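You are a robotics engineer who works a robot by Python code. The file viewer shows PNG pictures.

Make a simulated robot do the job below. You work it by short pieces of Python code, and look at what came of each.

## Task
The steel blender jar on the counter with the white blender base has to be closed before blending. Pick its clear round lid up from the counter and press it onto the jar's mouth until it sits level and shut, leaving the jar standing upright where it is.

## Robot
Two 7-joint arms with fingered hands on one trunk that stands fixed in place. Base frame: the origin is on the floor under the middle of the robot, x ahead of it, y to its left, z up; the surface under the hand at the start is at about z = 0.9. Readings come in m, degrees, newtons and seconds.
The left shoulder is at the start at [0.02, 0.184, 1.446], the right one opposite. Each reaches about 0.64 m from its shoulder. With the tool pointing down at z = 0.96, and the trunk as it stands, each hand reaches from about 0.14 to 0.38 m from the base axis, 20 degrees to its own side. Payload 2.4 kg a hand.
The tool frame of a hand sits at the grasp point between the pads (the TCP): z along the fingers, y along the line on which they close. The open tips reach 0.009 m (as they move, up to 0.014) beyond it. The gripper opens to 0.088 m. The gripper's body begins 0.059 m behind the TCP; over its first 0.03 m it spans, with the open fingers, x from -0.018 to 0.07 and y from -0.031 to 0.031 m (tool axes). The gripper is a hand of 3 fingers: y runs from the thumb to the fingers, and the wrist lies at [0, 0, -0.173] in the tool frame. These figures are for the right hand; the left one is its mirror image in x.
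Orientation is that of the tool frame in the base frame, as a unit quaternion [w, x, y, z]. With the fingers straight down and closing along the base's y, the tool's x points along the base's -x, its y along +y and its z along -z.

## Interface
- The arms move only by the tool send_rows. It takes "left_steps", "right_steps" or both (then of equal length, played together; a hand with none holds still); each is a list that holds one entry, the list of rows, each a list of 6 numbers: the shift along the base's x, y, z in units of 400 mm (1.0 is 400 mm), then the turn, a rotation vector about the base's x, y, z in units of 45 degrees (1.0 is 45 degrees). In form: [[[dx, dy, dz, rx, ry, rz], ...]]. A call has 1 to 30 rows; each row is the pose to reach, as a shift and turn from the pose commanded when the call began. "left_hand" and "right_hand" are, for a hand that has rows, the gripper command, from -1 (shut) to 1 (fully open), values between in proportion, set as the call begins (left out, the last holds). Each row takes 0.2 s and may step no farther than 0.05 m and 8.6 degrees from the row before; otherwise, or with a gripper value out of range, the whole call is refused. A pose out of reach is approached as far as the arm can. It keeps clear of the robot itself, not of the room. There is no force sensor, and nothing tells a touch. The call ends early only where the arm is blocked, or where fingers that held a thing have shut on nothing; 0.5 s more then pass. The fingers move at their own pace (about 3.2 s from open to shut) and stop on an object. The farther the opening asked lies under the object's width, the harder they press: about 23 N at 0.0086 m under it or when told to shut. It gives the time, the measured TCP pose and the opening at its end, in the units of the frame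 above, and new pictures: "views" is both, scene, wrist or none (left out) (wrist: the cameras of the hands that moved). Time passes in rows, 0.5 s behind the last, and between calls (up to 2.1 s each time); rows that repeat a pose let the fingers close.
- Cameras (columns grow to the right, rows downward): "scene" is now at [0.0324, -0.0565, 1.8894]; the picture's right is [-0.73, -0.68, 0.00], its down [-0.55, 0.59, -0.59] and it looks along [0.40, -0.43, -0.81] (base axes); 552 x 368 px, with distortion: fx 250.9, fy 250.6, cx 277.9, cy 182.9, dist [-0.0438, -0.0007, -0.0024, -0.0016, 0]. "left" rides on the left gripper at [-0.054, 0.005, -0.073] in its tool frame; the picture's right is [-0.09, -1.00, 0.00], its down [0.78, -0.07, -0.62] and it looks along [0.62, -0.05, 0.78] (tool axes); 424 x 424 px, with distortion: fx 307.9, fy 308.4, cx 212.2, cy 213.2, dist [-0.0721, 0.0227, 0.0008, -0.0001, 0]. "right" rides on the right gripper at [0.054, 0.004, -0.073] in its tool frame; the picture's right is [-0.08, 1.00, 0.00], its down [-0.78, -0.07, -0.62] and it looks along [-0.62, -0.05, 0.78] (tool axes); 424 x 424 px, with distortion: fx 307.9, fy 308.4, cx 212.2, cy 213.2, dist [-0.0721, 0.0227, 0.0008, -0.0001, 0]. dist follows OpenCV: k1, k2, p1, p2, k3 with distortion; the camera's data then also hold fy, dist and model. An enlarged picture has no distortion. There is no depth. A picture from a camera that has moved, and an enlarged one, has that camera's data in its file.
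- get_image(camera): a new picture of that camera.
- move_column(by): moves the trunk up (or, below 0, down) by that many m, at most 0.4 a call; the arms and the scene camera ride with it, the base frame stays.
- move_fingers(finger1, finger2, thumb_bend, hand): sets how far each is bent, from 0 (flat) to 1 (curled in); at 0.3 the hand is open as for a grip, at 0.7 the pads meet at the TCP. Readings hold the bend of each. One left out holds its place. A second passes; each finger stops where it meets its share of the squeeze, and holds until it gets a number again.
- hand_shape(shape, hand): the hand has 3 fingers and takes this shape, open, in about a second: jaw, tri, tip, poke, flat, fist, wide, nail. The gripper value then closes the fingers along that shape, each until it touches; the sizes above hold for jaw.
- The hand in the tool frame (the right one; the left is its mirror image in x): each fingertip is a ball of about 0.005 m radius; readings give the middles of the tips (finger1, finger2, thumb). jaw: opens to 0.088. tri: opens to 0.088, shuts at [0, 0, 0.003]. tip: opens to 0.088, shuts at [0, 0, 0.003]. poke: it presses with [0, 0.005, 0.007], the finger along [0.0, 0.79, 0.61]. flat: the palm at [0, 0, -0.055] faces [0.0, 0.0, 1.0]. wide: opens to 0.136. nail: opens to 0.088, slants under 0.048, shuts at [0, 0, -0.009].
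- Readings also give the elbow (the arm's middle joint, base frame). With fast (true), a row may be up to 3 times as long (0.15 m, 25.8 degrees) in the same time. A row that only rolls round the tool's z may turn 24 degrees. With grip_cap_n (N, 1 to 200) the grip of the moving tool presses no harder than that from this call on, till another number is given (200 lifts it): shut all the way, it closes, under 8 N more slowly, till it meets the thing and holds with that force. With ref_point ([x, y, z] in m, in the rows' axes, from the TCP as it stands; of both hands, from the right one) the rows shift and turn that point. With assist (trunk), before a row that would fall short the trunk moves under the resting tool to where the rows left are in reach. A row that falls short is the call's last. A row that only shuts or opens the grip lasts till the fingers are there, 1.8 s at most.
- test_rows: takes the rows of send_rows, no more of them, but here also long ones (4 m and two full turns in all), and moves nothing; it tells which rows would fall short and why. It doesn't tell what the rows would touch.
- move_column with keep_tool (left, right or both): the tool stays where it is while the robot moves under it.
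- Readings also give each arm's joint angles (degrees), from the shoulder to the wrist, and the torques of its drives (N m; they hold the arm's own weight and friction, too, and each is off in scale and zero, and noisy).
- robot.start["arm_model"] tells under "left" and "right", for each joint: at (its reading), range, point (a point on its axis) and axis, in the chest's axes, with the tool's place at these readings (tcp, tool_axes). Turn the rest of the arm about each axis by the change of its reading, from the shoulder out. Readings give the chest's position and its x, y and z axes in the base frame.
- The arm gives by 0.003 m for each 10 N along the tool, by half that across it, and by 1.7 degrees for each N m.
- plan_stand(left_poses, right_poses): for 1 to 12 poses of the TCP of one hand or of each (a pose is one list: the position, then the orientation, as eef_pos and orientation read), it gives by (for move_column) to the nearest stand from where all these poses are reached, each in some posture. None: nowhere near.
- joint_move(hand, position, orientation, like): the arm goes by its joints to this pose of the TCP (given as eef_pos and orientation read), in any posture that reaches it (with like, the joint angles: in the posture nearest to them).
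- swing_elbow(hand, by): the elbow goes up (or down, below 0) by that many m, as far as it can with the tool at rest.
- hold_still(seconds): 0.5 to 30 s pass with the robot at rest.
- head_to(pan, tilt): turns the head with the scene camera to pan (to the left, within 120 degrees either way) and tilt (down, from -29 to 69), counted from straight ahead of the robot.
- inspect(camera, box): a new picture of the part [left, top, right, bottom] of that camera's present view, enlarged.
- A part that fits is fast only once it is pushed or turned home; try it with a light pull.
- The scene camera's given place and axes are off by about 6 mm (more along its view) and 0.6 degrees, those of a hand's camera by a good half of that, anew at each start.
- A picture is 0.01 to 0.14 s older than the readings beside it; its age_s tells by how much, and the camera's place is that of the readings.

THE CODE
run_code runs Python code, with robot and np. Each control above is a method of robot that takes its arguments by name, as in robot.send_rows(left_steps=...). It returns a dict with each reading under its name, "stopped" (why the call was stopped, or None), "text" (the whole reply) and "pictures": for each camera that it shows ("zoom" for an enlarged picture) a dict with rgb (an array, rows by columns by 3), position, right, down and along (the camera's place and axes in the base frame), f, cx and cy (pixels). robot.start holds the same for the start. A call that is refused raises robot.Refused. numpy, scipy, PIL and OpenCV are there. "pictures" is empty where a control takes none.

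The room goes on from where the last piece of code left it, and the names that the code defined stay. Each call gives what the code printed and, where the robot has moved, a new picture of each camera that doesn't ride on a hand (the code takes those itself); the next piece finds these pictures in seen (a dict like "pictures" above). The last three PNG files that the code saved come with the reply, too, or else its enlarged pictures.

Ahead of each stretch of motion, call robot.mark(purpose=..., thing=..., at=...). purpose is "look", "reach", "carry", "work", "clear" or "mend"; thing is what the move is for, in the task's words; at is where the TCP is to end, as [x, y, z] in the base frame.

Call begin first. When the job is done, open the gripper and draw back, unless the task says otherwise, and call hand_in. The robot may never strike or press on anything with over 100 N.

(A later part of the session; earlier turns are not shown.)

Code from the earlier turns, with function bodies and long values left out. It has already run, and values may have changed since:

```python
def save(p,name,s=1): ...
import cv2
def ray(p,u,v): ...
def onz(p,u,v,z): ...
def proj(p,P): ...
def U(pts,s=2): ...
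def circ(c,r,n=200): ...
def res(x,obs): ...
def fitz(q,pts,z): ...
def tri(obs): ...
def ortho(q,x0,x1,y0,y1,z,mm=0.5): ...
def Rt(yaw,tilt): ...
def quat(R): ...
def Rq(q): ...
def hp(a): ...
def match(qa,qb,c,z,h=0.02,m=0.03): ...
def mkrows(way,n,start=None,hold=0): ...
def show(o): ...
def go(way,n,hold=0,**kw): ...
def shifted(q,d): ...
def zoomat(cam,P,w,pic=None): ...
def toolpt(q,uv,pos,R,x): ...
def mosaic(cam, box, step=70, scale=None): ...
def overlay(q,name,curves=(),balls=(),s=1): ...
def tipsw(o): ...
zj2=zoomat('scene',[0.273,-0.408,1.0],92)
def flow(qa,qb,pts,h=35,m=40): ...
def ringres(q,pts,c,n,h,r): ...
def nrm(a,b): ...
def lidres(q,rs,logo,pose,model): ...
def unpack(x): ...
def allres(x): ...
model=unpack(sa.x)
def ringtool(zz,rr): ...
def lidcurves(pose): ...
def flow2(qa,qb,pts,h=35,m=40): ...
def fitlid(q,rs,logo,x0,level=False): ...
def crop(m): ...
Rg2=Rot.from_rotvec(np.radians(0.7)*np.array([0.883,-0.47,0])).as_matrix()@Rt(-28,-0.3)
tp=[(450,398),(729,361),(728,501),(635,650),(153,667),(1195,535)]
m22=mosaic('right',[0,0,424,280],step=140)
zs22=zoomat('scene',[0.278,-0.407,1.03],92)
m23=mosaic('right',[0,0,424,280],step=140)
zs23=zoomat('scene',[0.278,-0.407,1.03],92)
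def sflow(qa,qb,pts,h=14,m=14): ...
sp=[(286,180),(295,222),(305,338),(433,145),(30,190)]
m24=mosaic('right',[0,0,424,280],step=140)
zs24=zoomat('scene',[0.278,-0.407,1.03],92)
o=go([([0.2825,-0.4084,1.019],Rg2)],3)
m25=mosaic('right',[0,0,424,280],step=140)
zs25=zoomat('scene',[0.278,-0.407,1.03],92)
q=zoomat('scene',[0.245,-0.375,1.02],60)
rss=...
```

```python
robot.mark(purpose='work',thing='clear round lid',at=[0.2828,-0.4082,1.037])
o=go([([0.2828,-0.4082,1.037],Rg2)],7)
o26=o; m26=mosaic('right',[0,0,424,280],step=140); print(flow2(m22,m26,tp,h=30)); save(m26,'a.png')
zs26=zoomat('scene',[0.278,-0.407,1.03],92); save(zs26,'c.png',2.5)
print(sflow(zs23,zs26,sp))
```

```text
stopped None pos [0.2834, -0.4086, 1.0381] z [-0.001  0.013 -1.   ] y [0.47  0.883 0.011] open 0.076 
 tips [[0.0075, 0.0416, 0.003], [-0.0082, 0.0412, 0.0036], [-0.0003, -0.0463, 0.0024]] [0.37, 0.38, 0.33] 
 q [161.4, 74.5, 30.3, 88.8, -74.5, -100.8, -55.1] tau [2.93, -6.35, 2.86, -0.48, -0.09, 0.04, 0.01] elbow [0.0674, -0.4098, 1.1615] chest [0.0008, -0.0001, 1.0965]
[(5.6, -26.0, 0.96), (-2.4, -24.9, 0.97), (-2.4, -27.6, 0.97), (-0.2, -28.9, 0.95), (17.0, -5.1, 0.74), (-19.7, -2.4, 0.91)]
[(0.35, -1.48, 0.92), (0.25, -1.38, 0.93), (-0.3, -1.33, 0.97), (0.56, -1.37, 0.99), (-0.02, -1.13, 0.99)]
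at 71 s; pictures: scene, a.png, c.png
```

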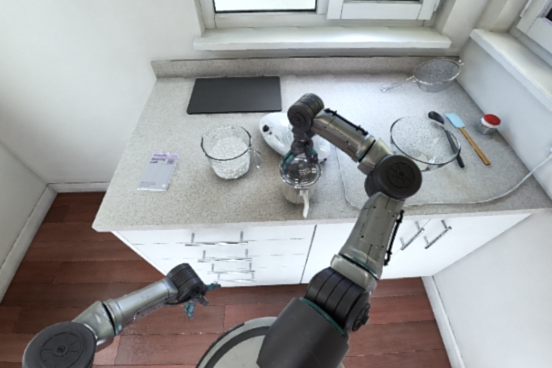

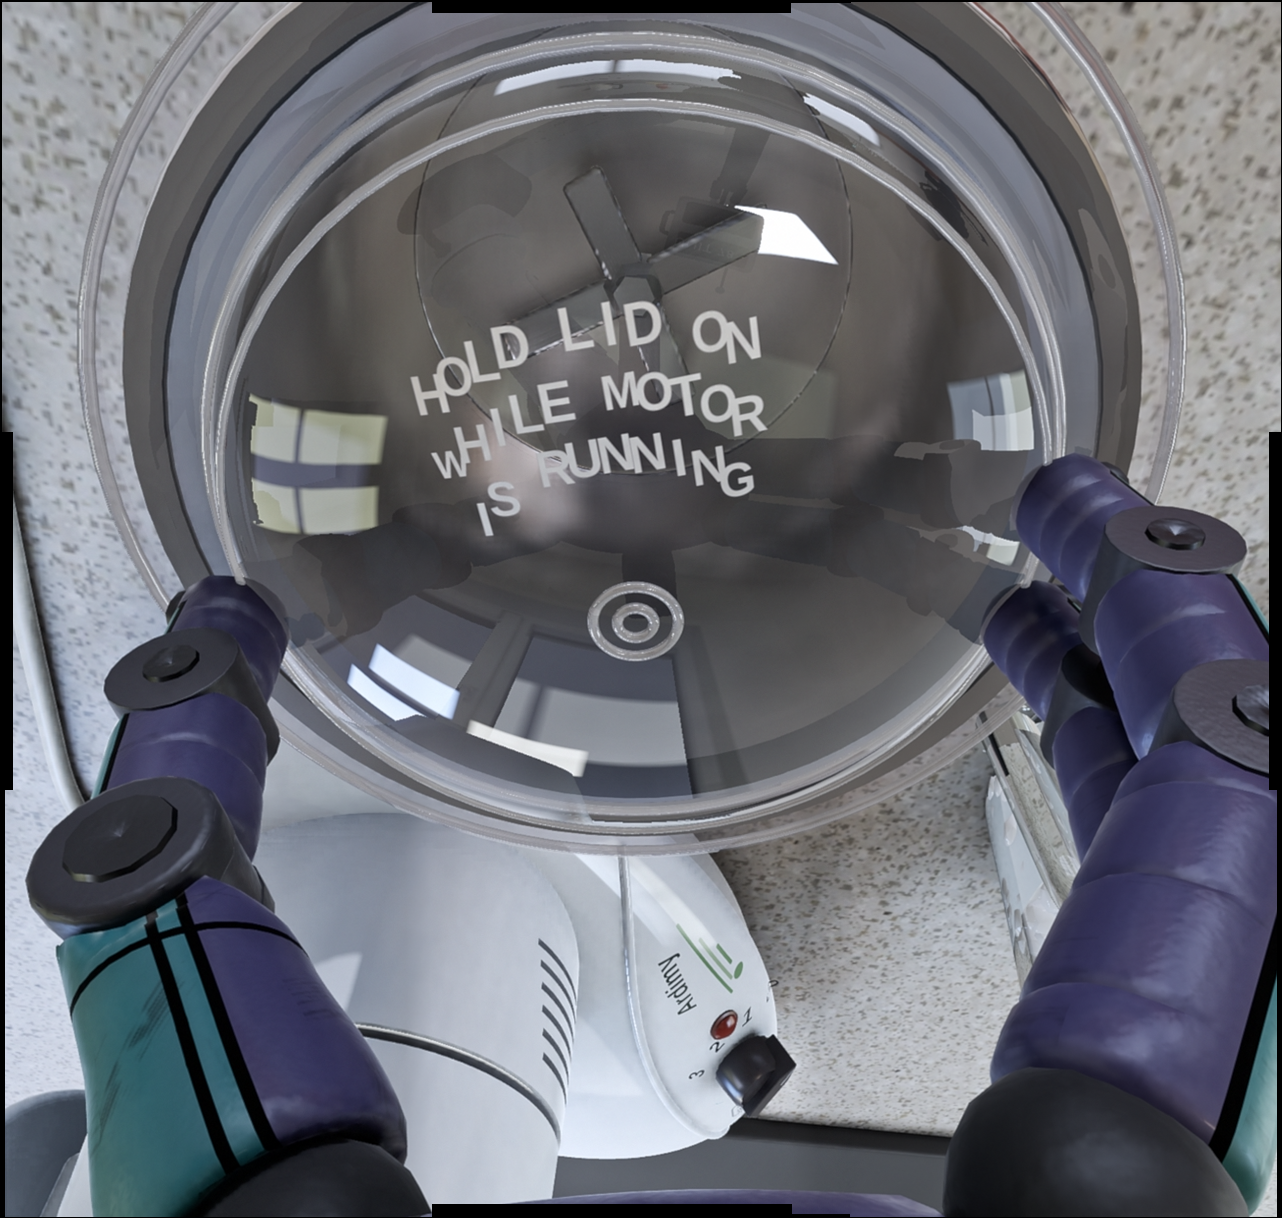

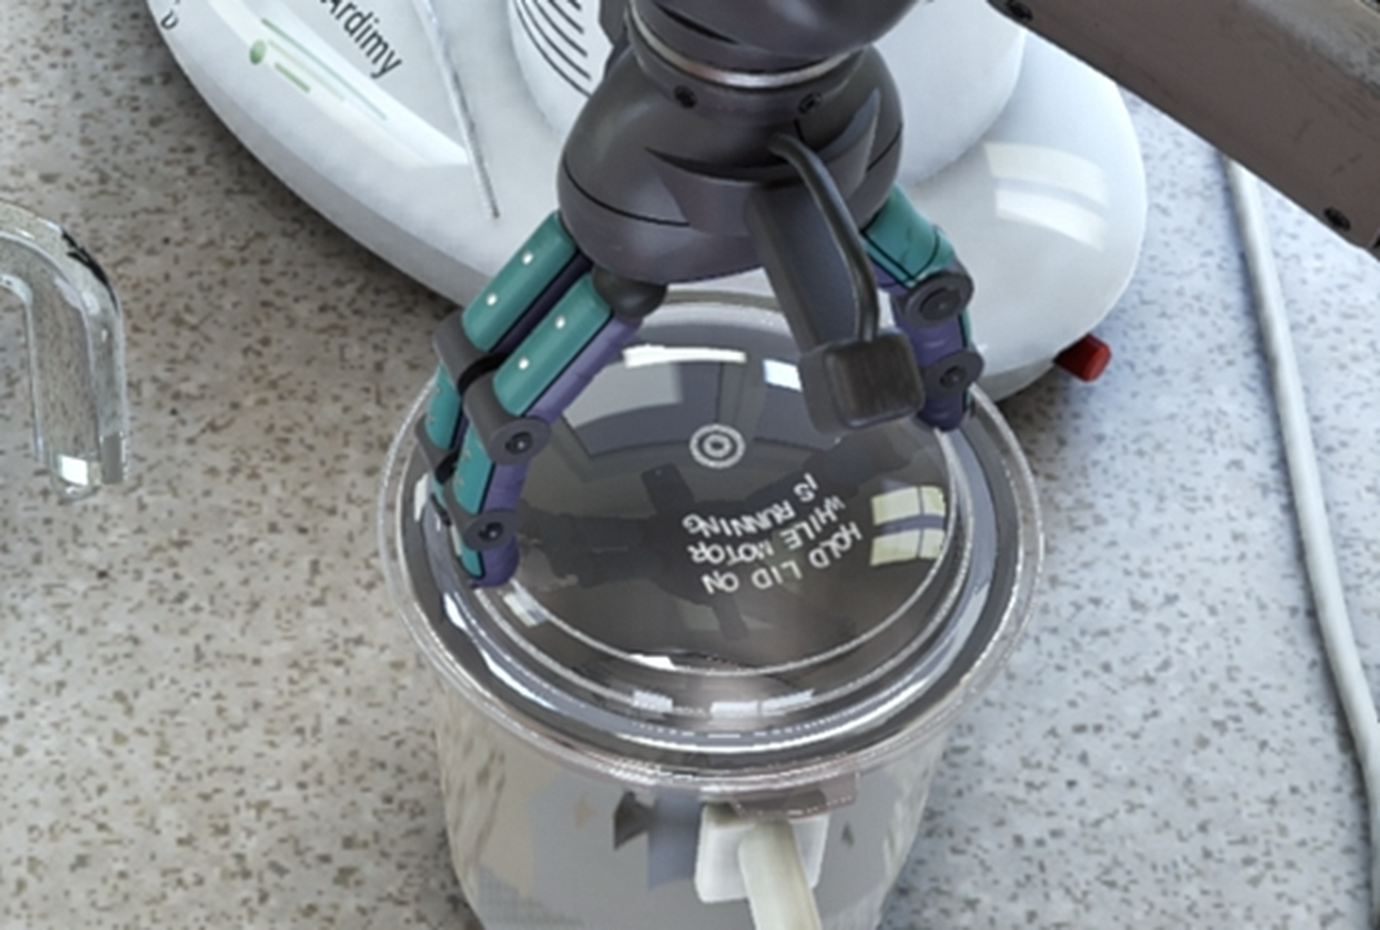

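```python
w=[([0.283,-0.407,1.065],Rg2),([0.295,-0.345,1.15],Rt(-28,15))]
t=robot.test_rows(right_steps=[mkrows(w,11)])['text']; print(t)
if t.startswith('every row'):
    robot.mark(purpose='clear',thing='clear round lid',at=w[-1][0])
    o=go(w,11,right_hand=0.6,views='wrist'); o27=o
    save(o['pictures']['right'],'a.png',2)
    zs27=zoomat('scene',[0.278,-0.407,1.03],92); print(sflow(zs26,zs27,sp))
    zs28=zoomat('scene',[0.273,-0.408,1.0],92); save(zs28,'c.png',2.5)
    print('jar handle, base button vs before',sflow(zj2,zs28,[(298,300),(427,102)]))
```

```text
every row is in reach
right fingertips at the last pose, as now bent (base frame): [[0.309, -0.305, 1.145], [0.322, -0.313, 1.148], [0.274, -0.387, 1.147]]
stopped None pos [0.2953, -0.3455, 1.149] z [ 0.231 -0.121 -0.965] y [0.468 0.884 0.002] open 0.1107 
 tips [[0.0084, 0.0601, -0.0039], [-0.0081, 0.0596, -0.0035], [-0.0002, -0.0599, -0.0038]] [0.15, 0.15, 0.02] 
 q [165.1, 63.4, 46.6, 94.8, -71.5, -105.0, -40.4] tau [2.71, -4.39, 2.36, -0.4, -0.11, -0.01, 0.06] elbow [0.0672, -0.3904, 1.2132] chest [0.0006, -0.0001, 1.0987]
[(-0.31, 1.2, 0.96), (-0.3, 1.2, 0.94), (-0.27, 1.36, 0.98), (-0.4, 0.84, 0.99), (0.03, 0.95, 0.99)]
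jar handle, base button vs before [(-0.94, -5.85, 0.88), (-0.66, -5.19, 0.99)]
at 74 s; pictures: scene, a.png, c.png
```

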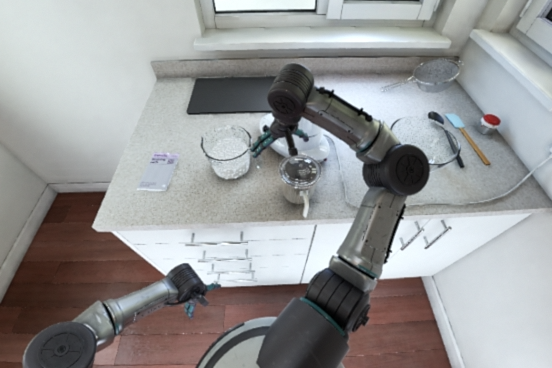

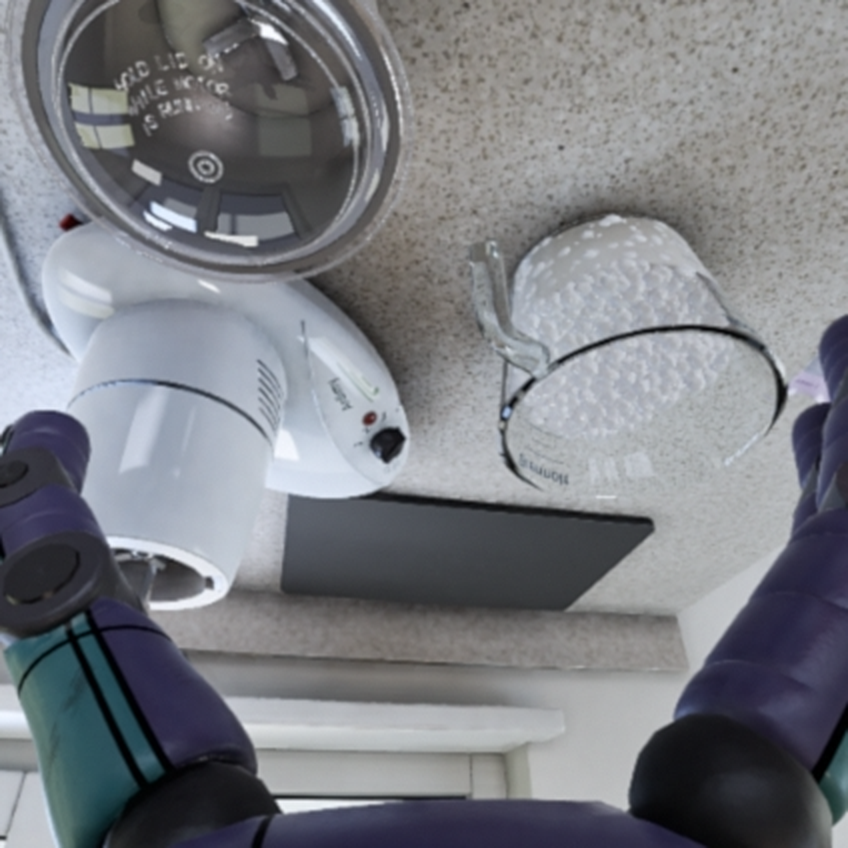

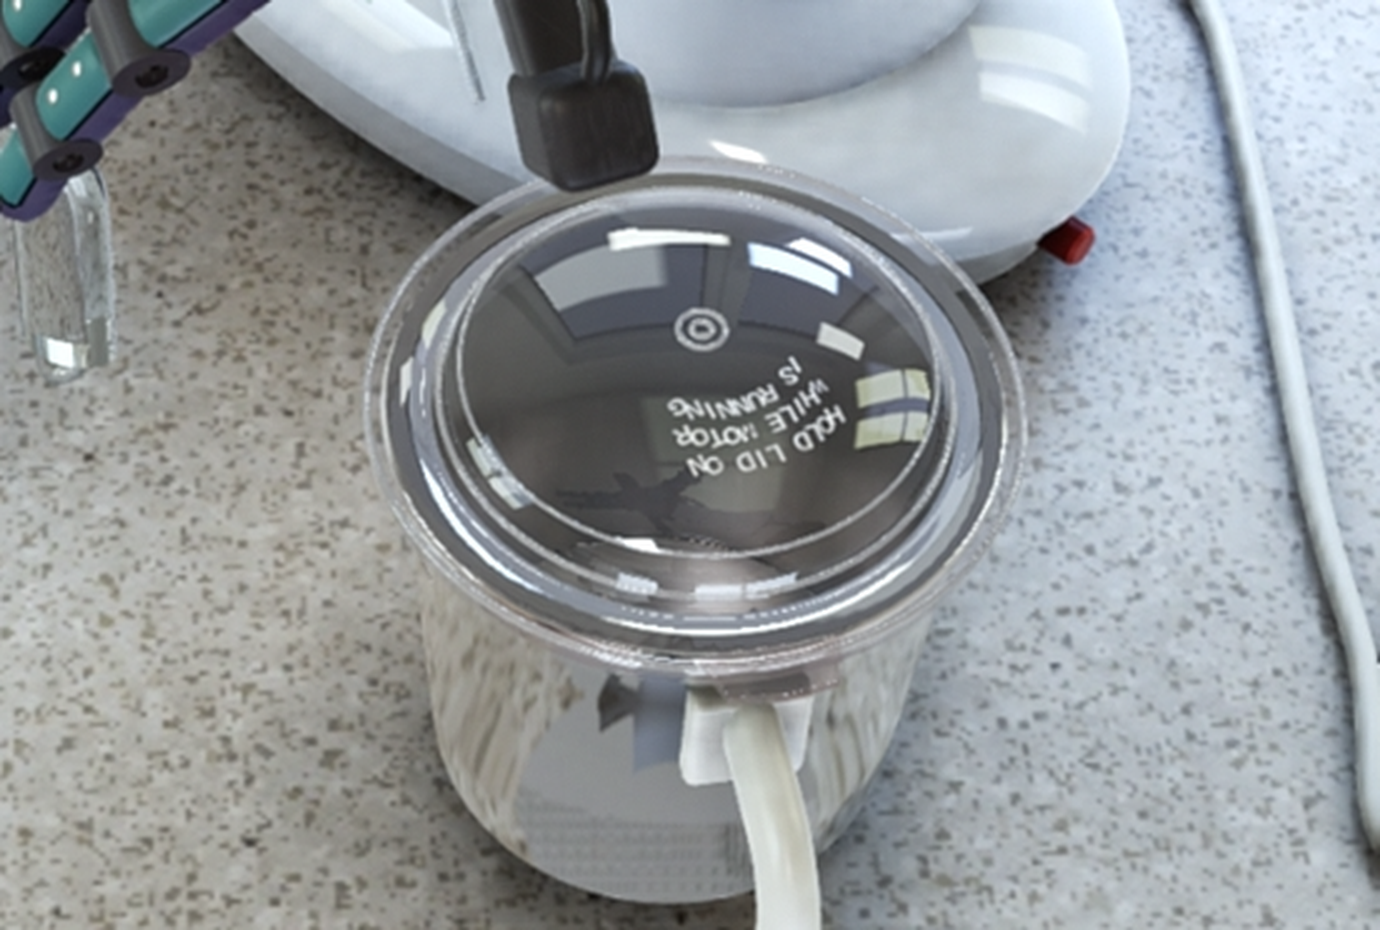

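```python
q=robot.inspect(camera='right',box=[0,0,212,212])['pictures']['zoom']
overlay(q,'a.png',curves=lidcurves([0.2818,-0.4077,1.0232,0,0]),s=3)
rs26={'flangetop':[(86,340),(108,195),(160,85),(222,10),(1040,12),(1120,112),(1165,225),(1180,340),(1160,490),(102,465),(155,590),(640,850),(400,800),(880,798)],
'g1':[(167,380),(203,210),(298,75),(385,12),(890,13),(990,98),(1072,230),(1103,380),(180,500),(203,570)],
'd1':[(209,430),(247,258),(348,126),(485,57),(635,40),(795,67),(922,145),(1020,275),(1061,420)],
'd2':[(222,465),(262,310),(358,189),(495,121),(635,105),(785,131),(910,205),(1005,320),(1046,440)]}
x,e=fitlid(m26,rs26,(635.5,621),[0.28,-0.41,1.02,0,0]); print(x[:3].round(4),np.degrees(x[3:]).round(2),e)
```

```text
[ 0.2813 -0.4092  1.0235] [-0.57 -0.33] 0.31267318519383386
at 74 s; pictures: a.png
```

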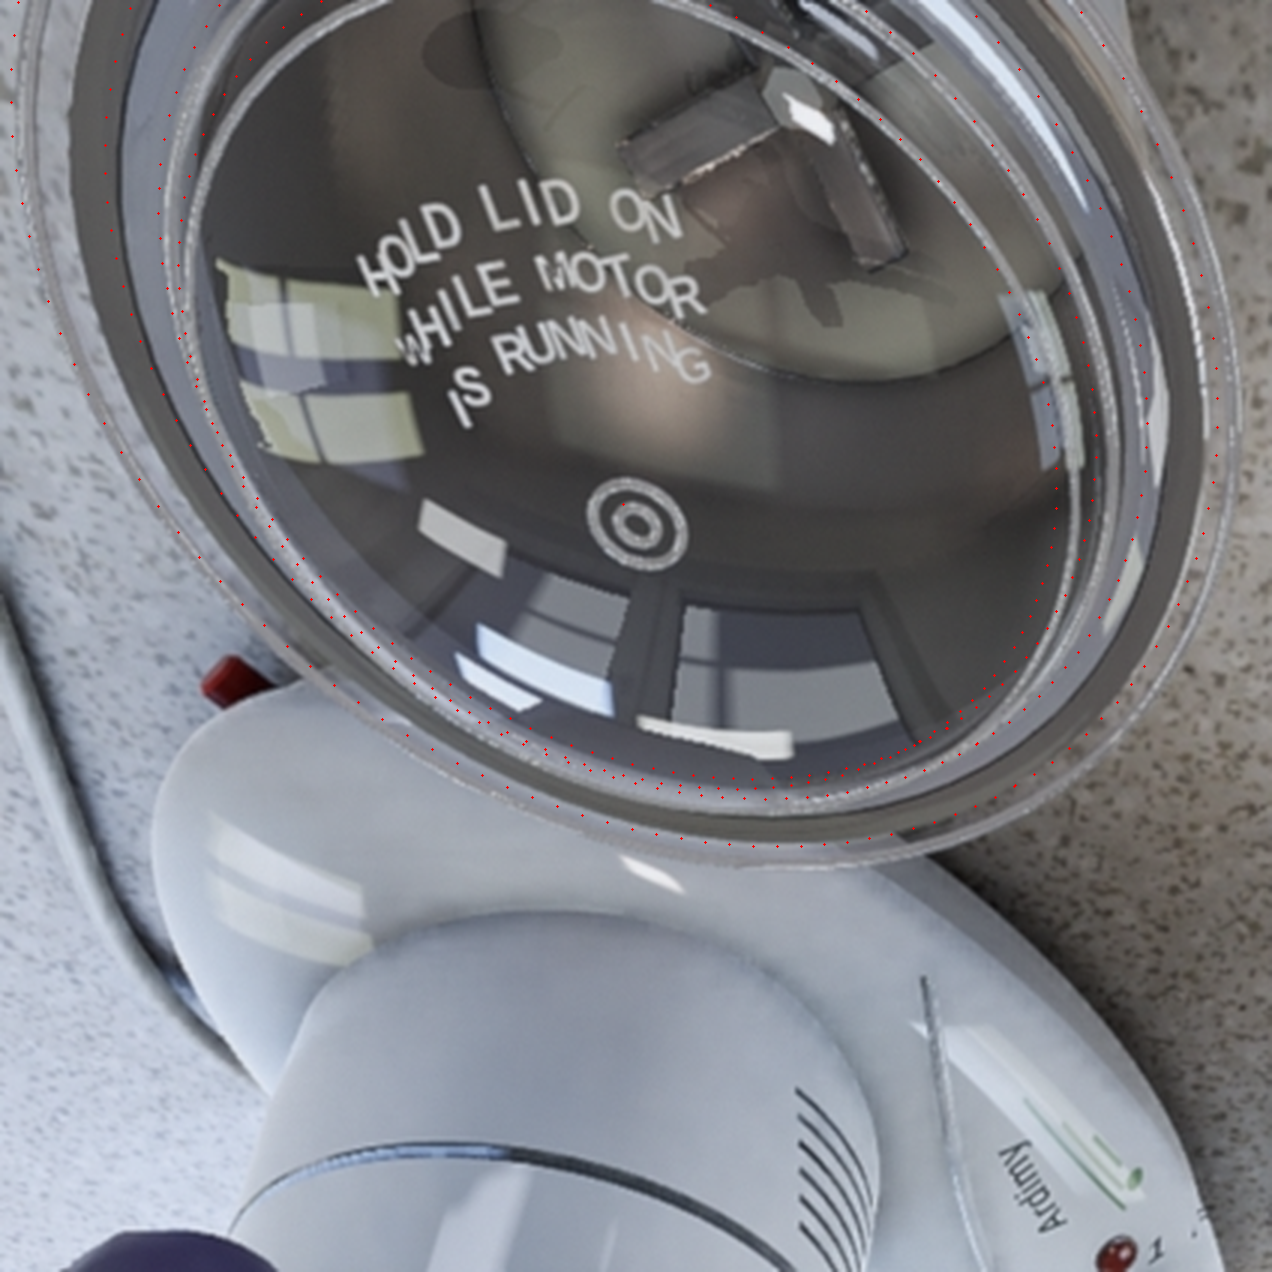

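Request:
hand_in()

```text
Handed in.
```

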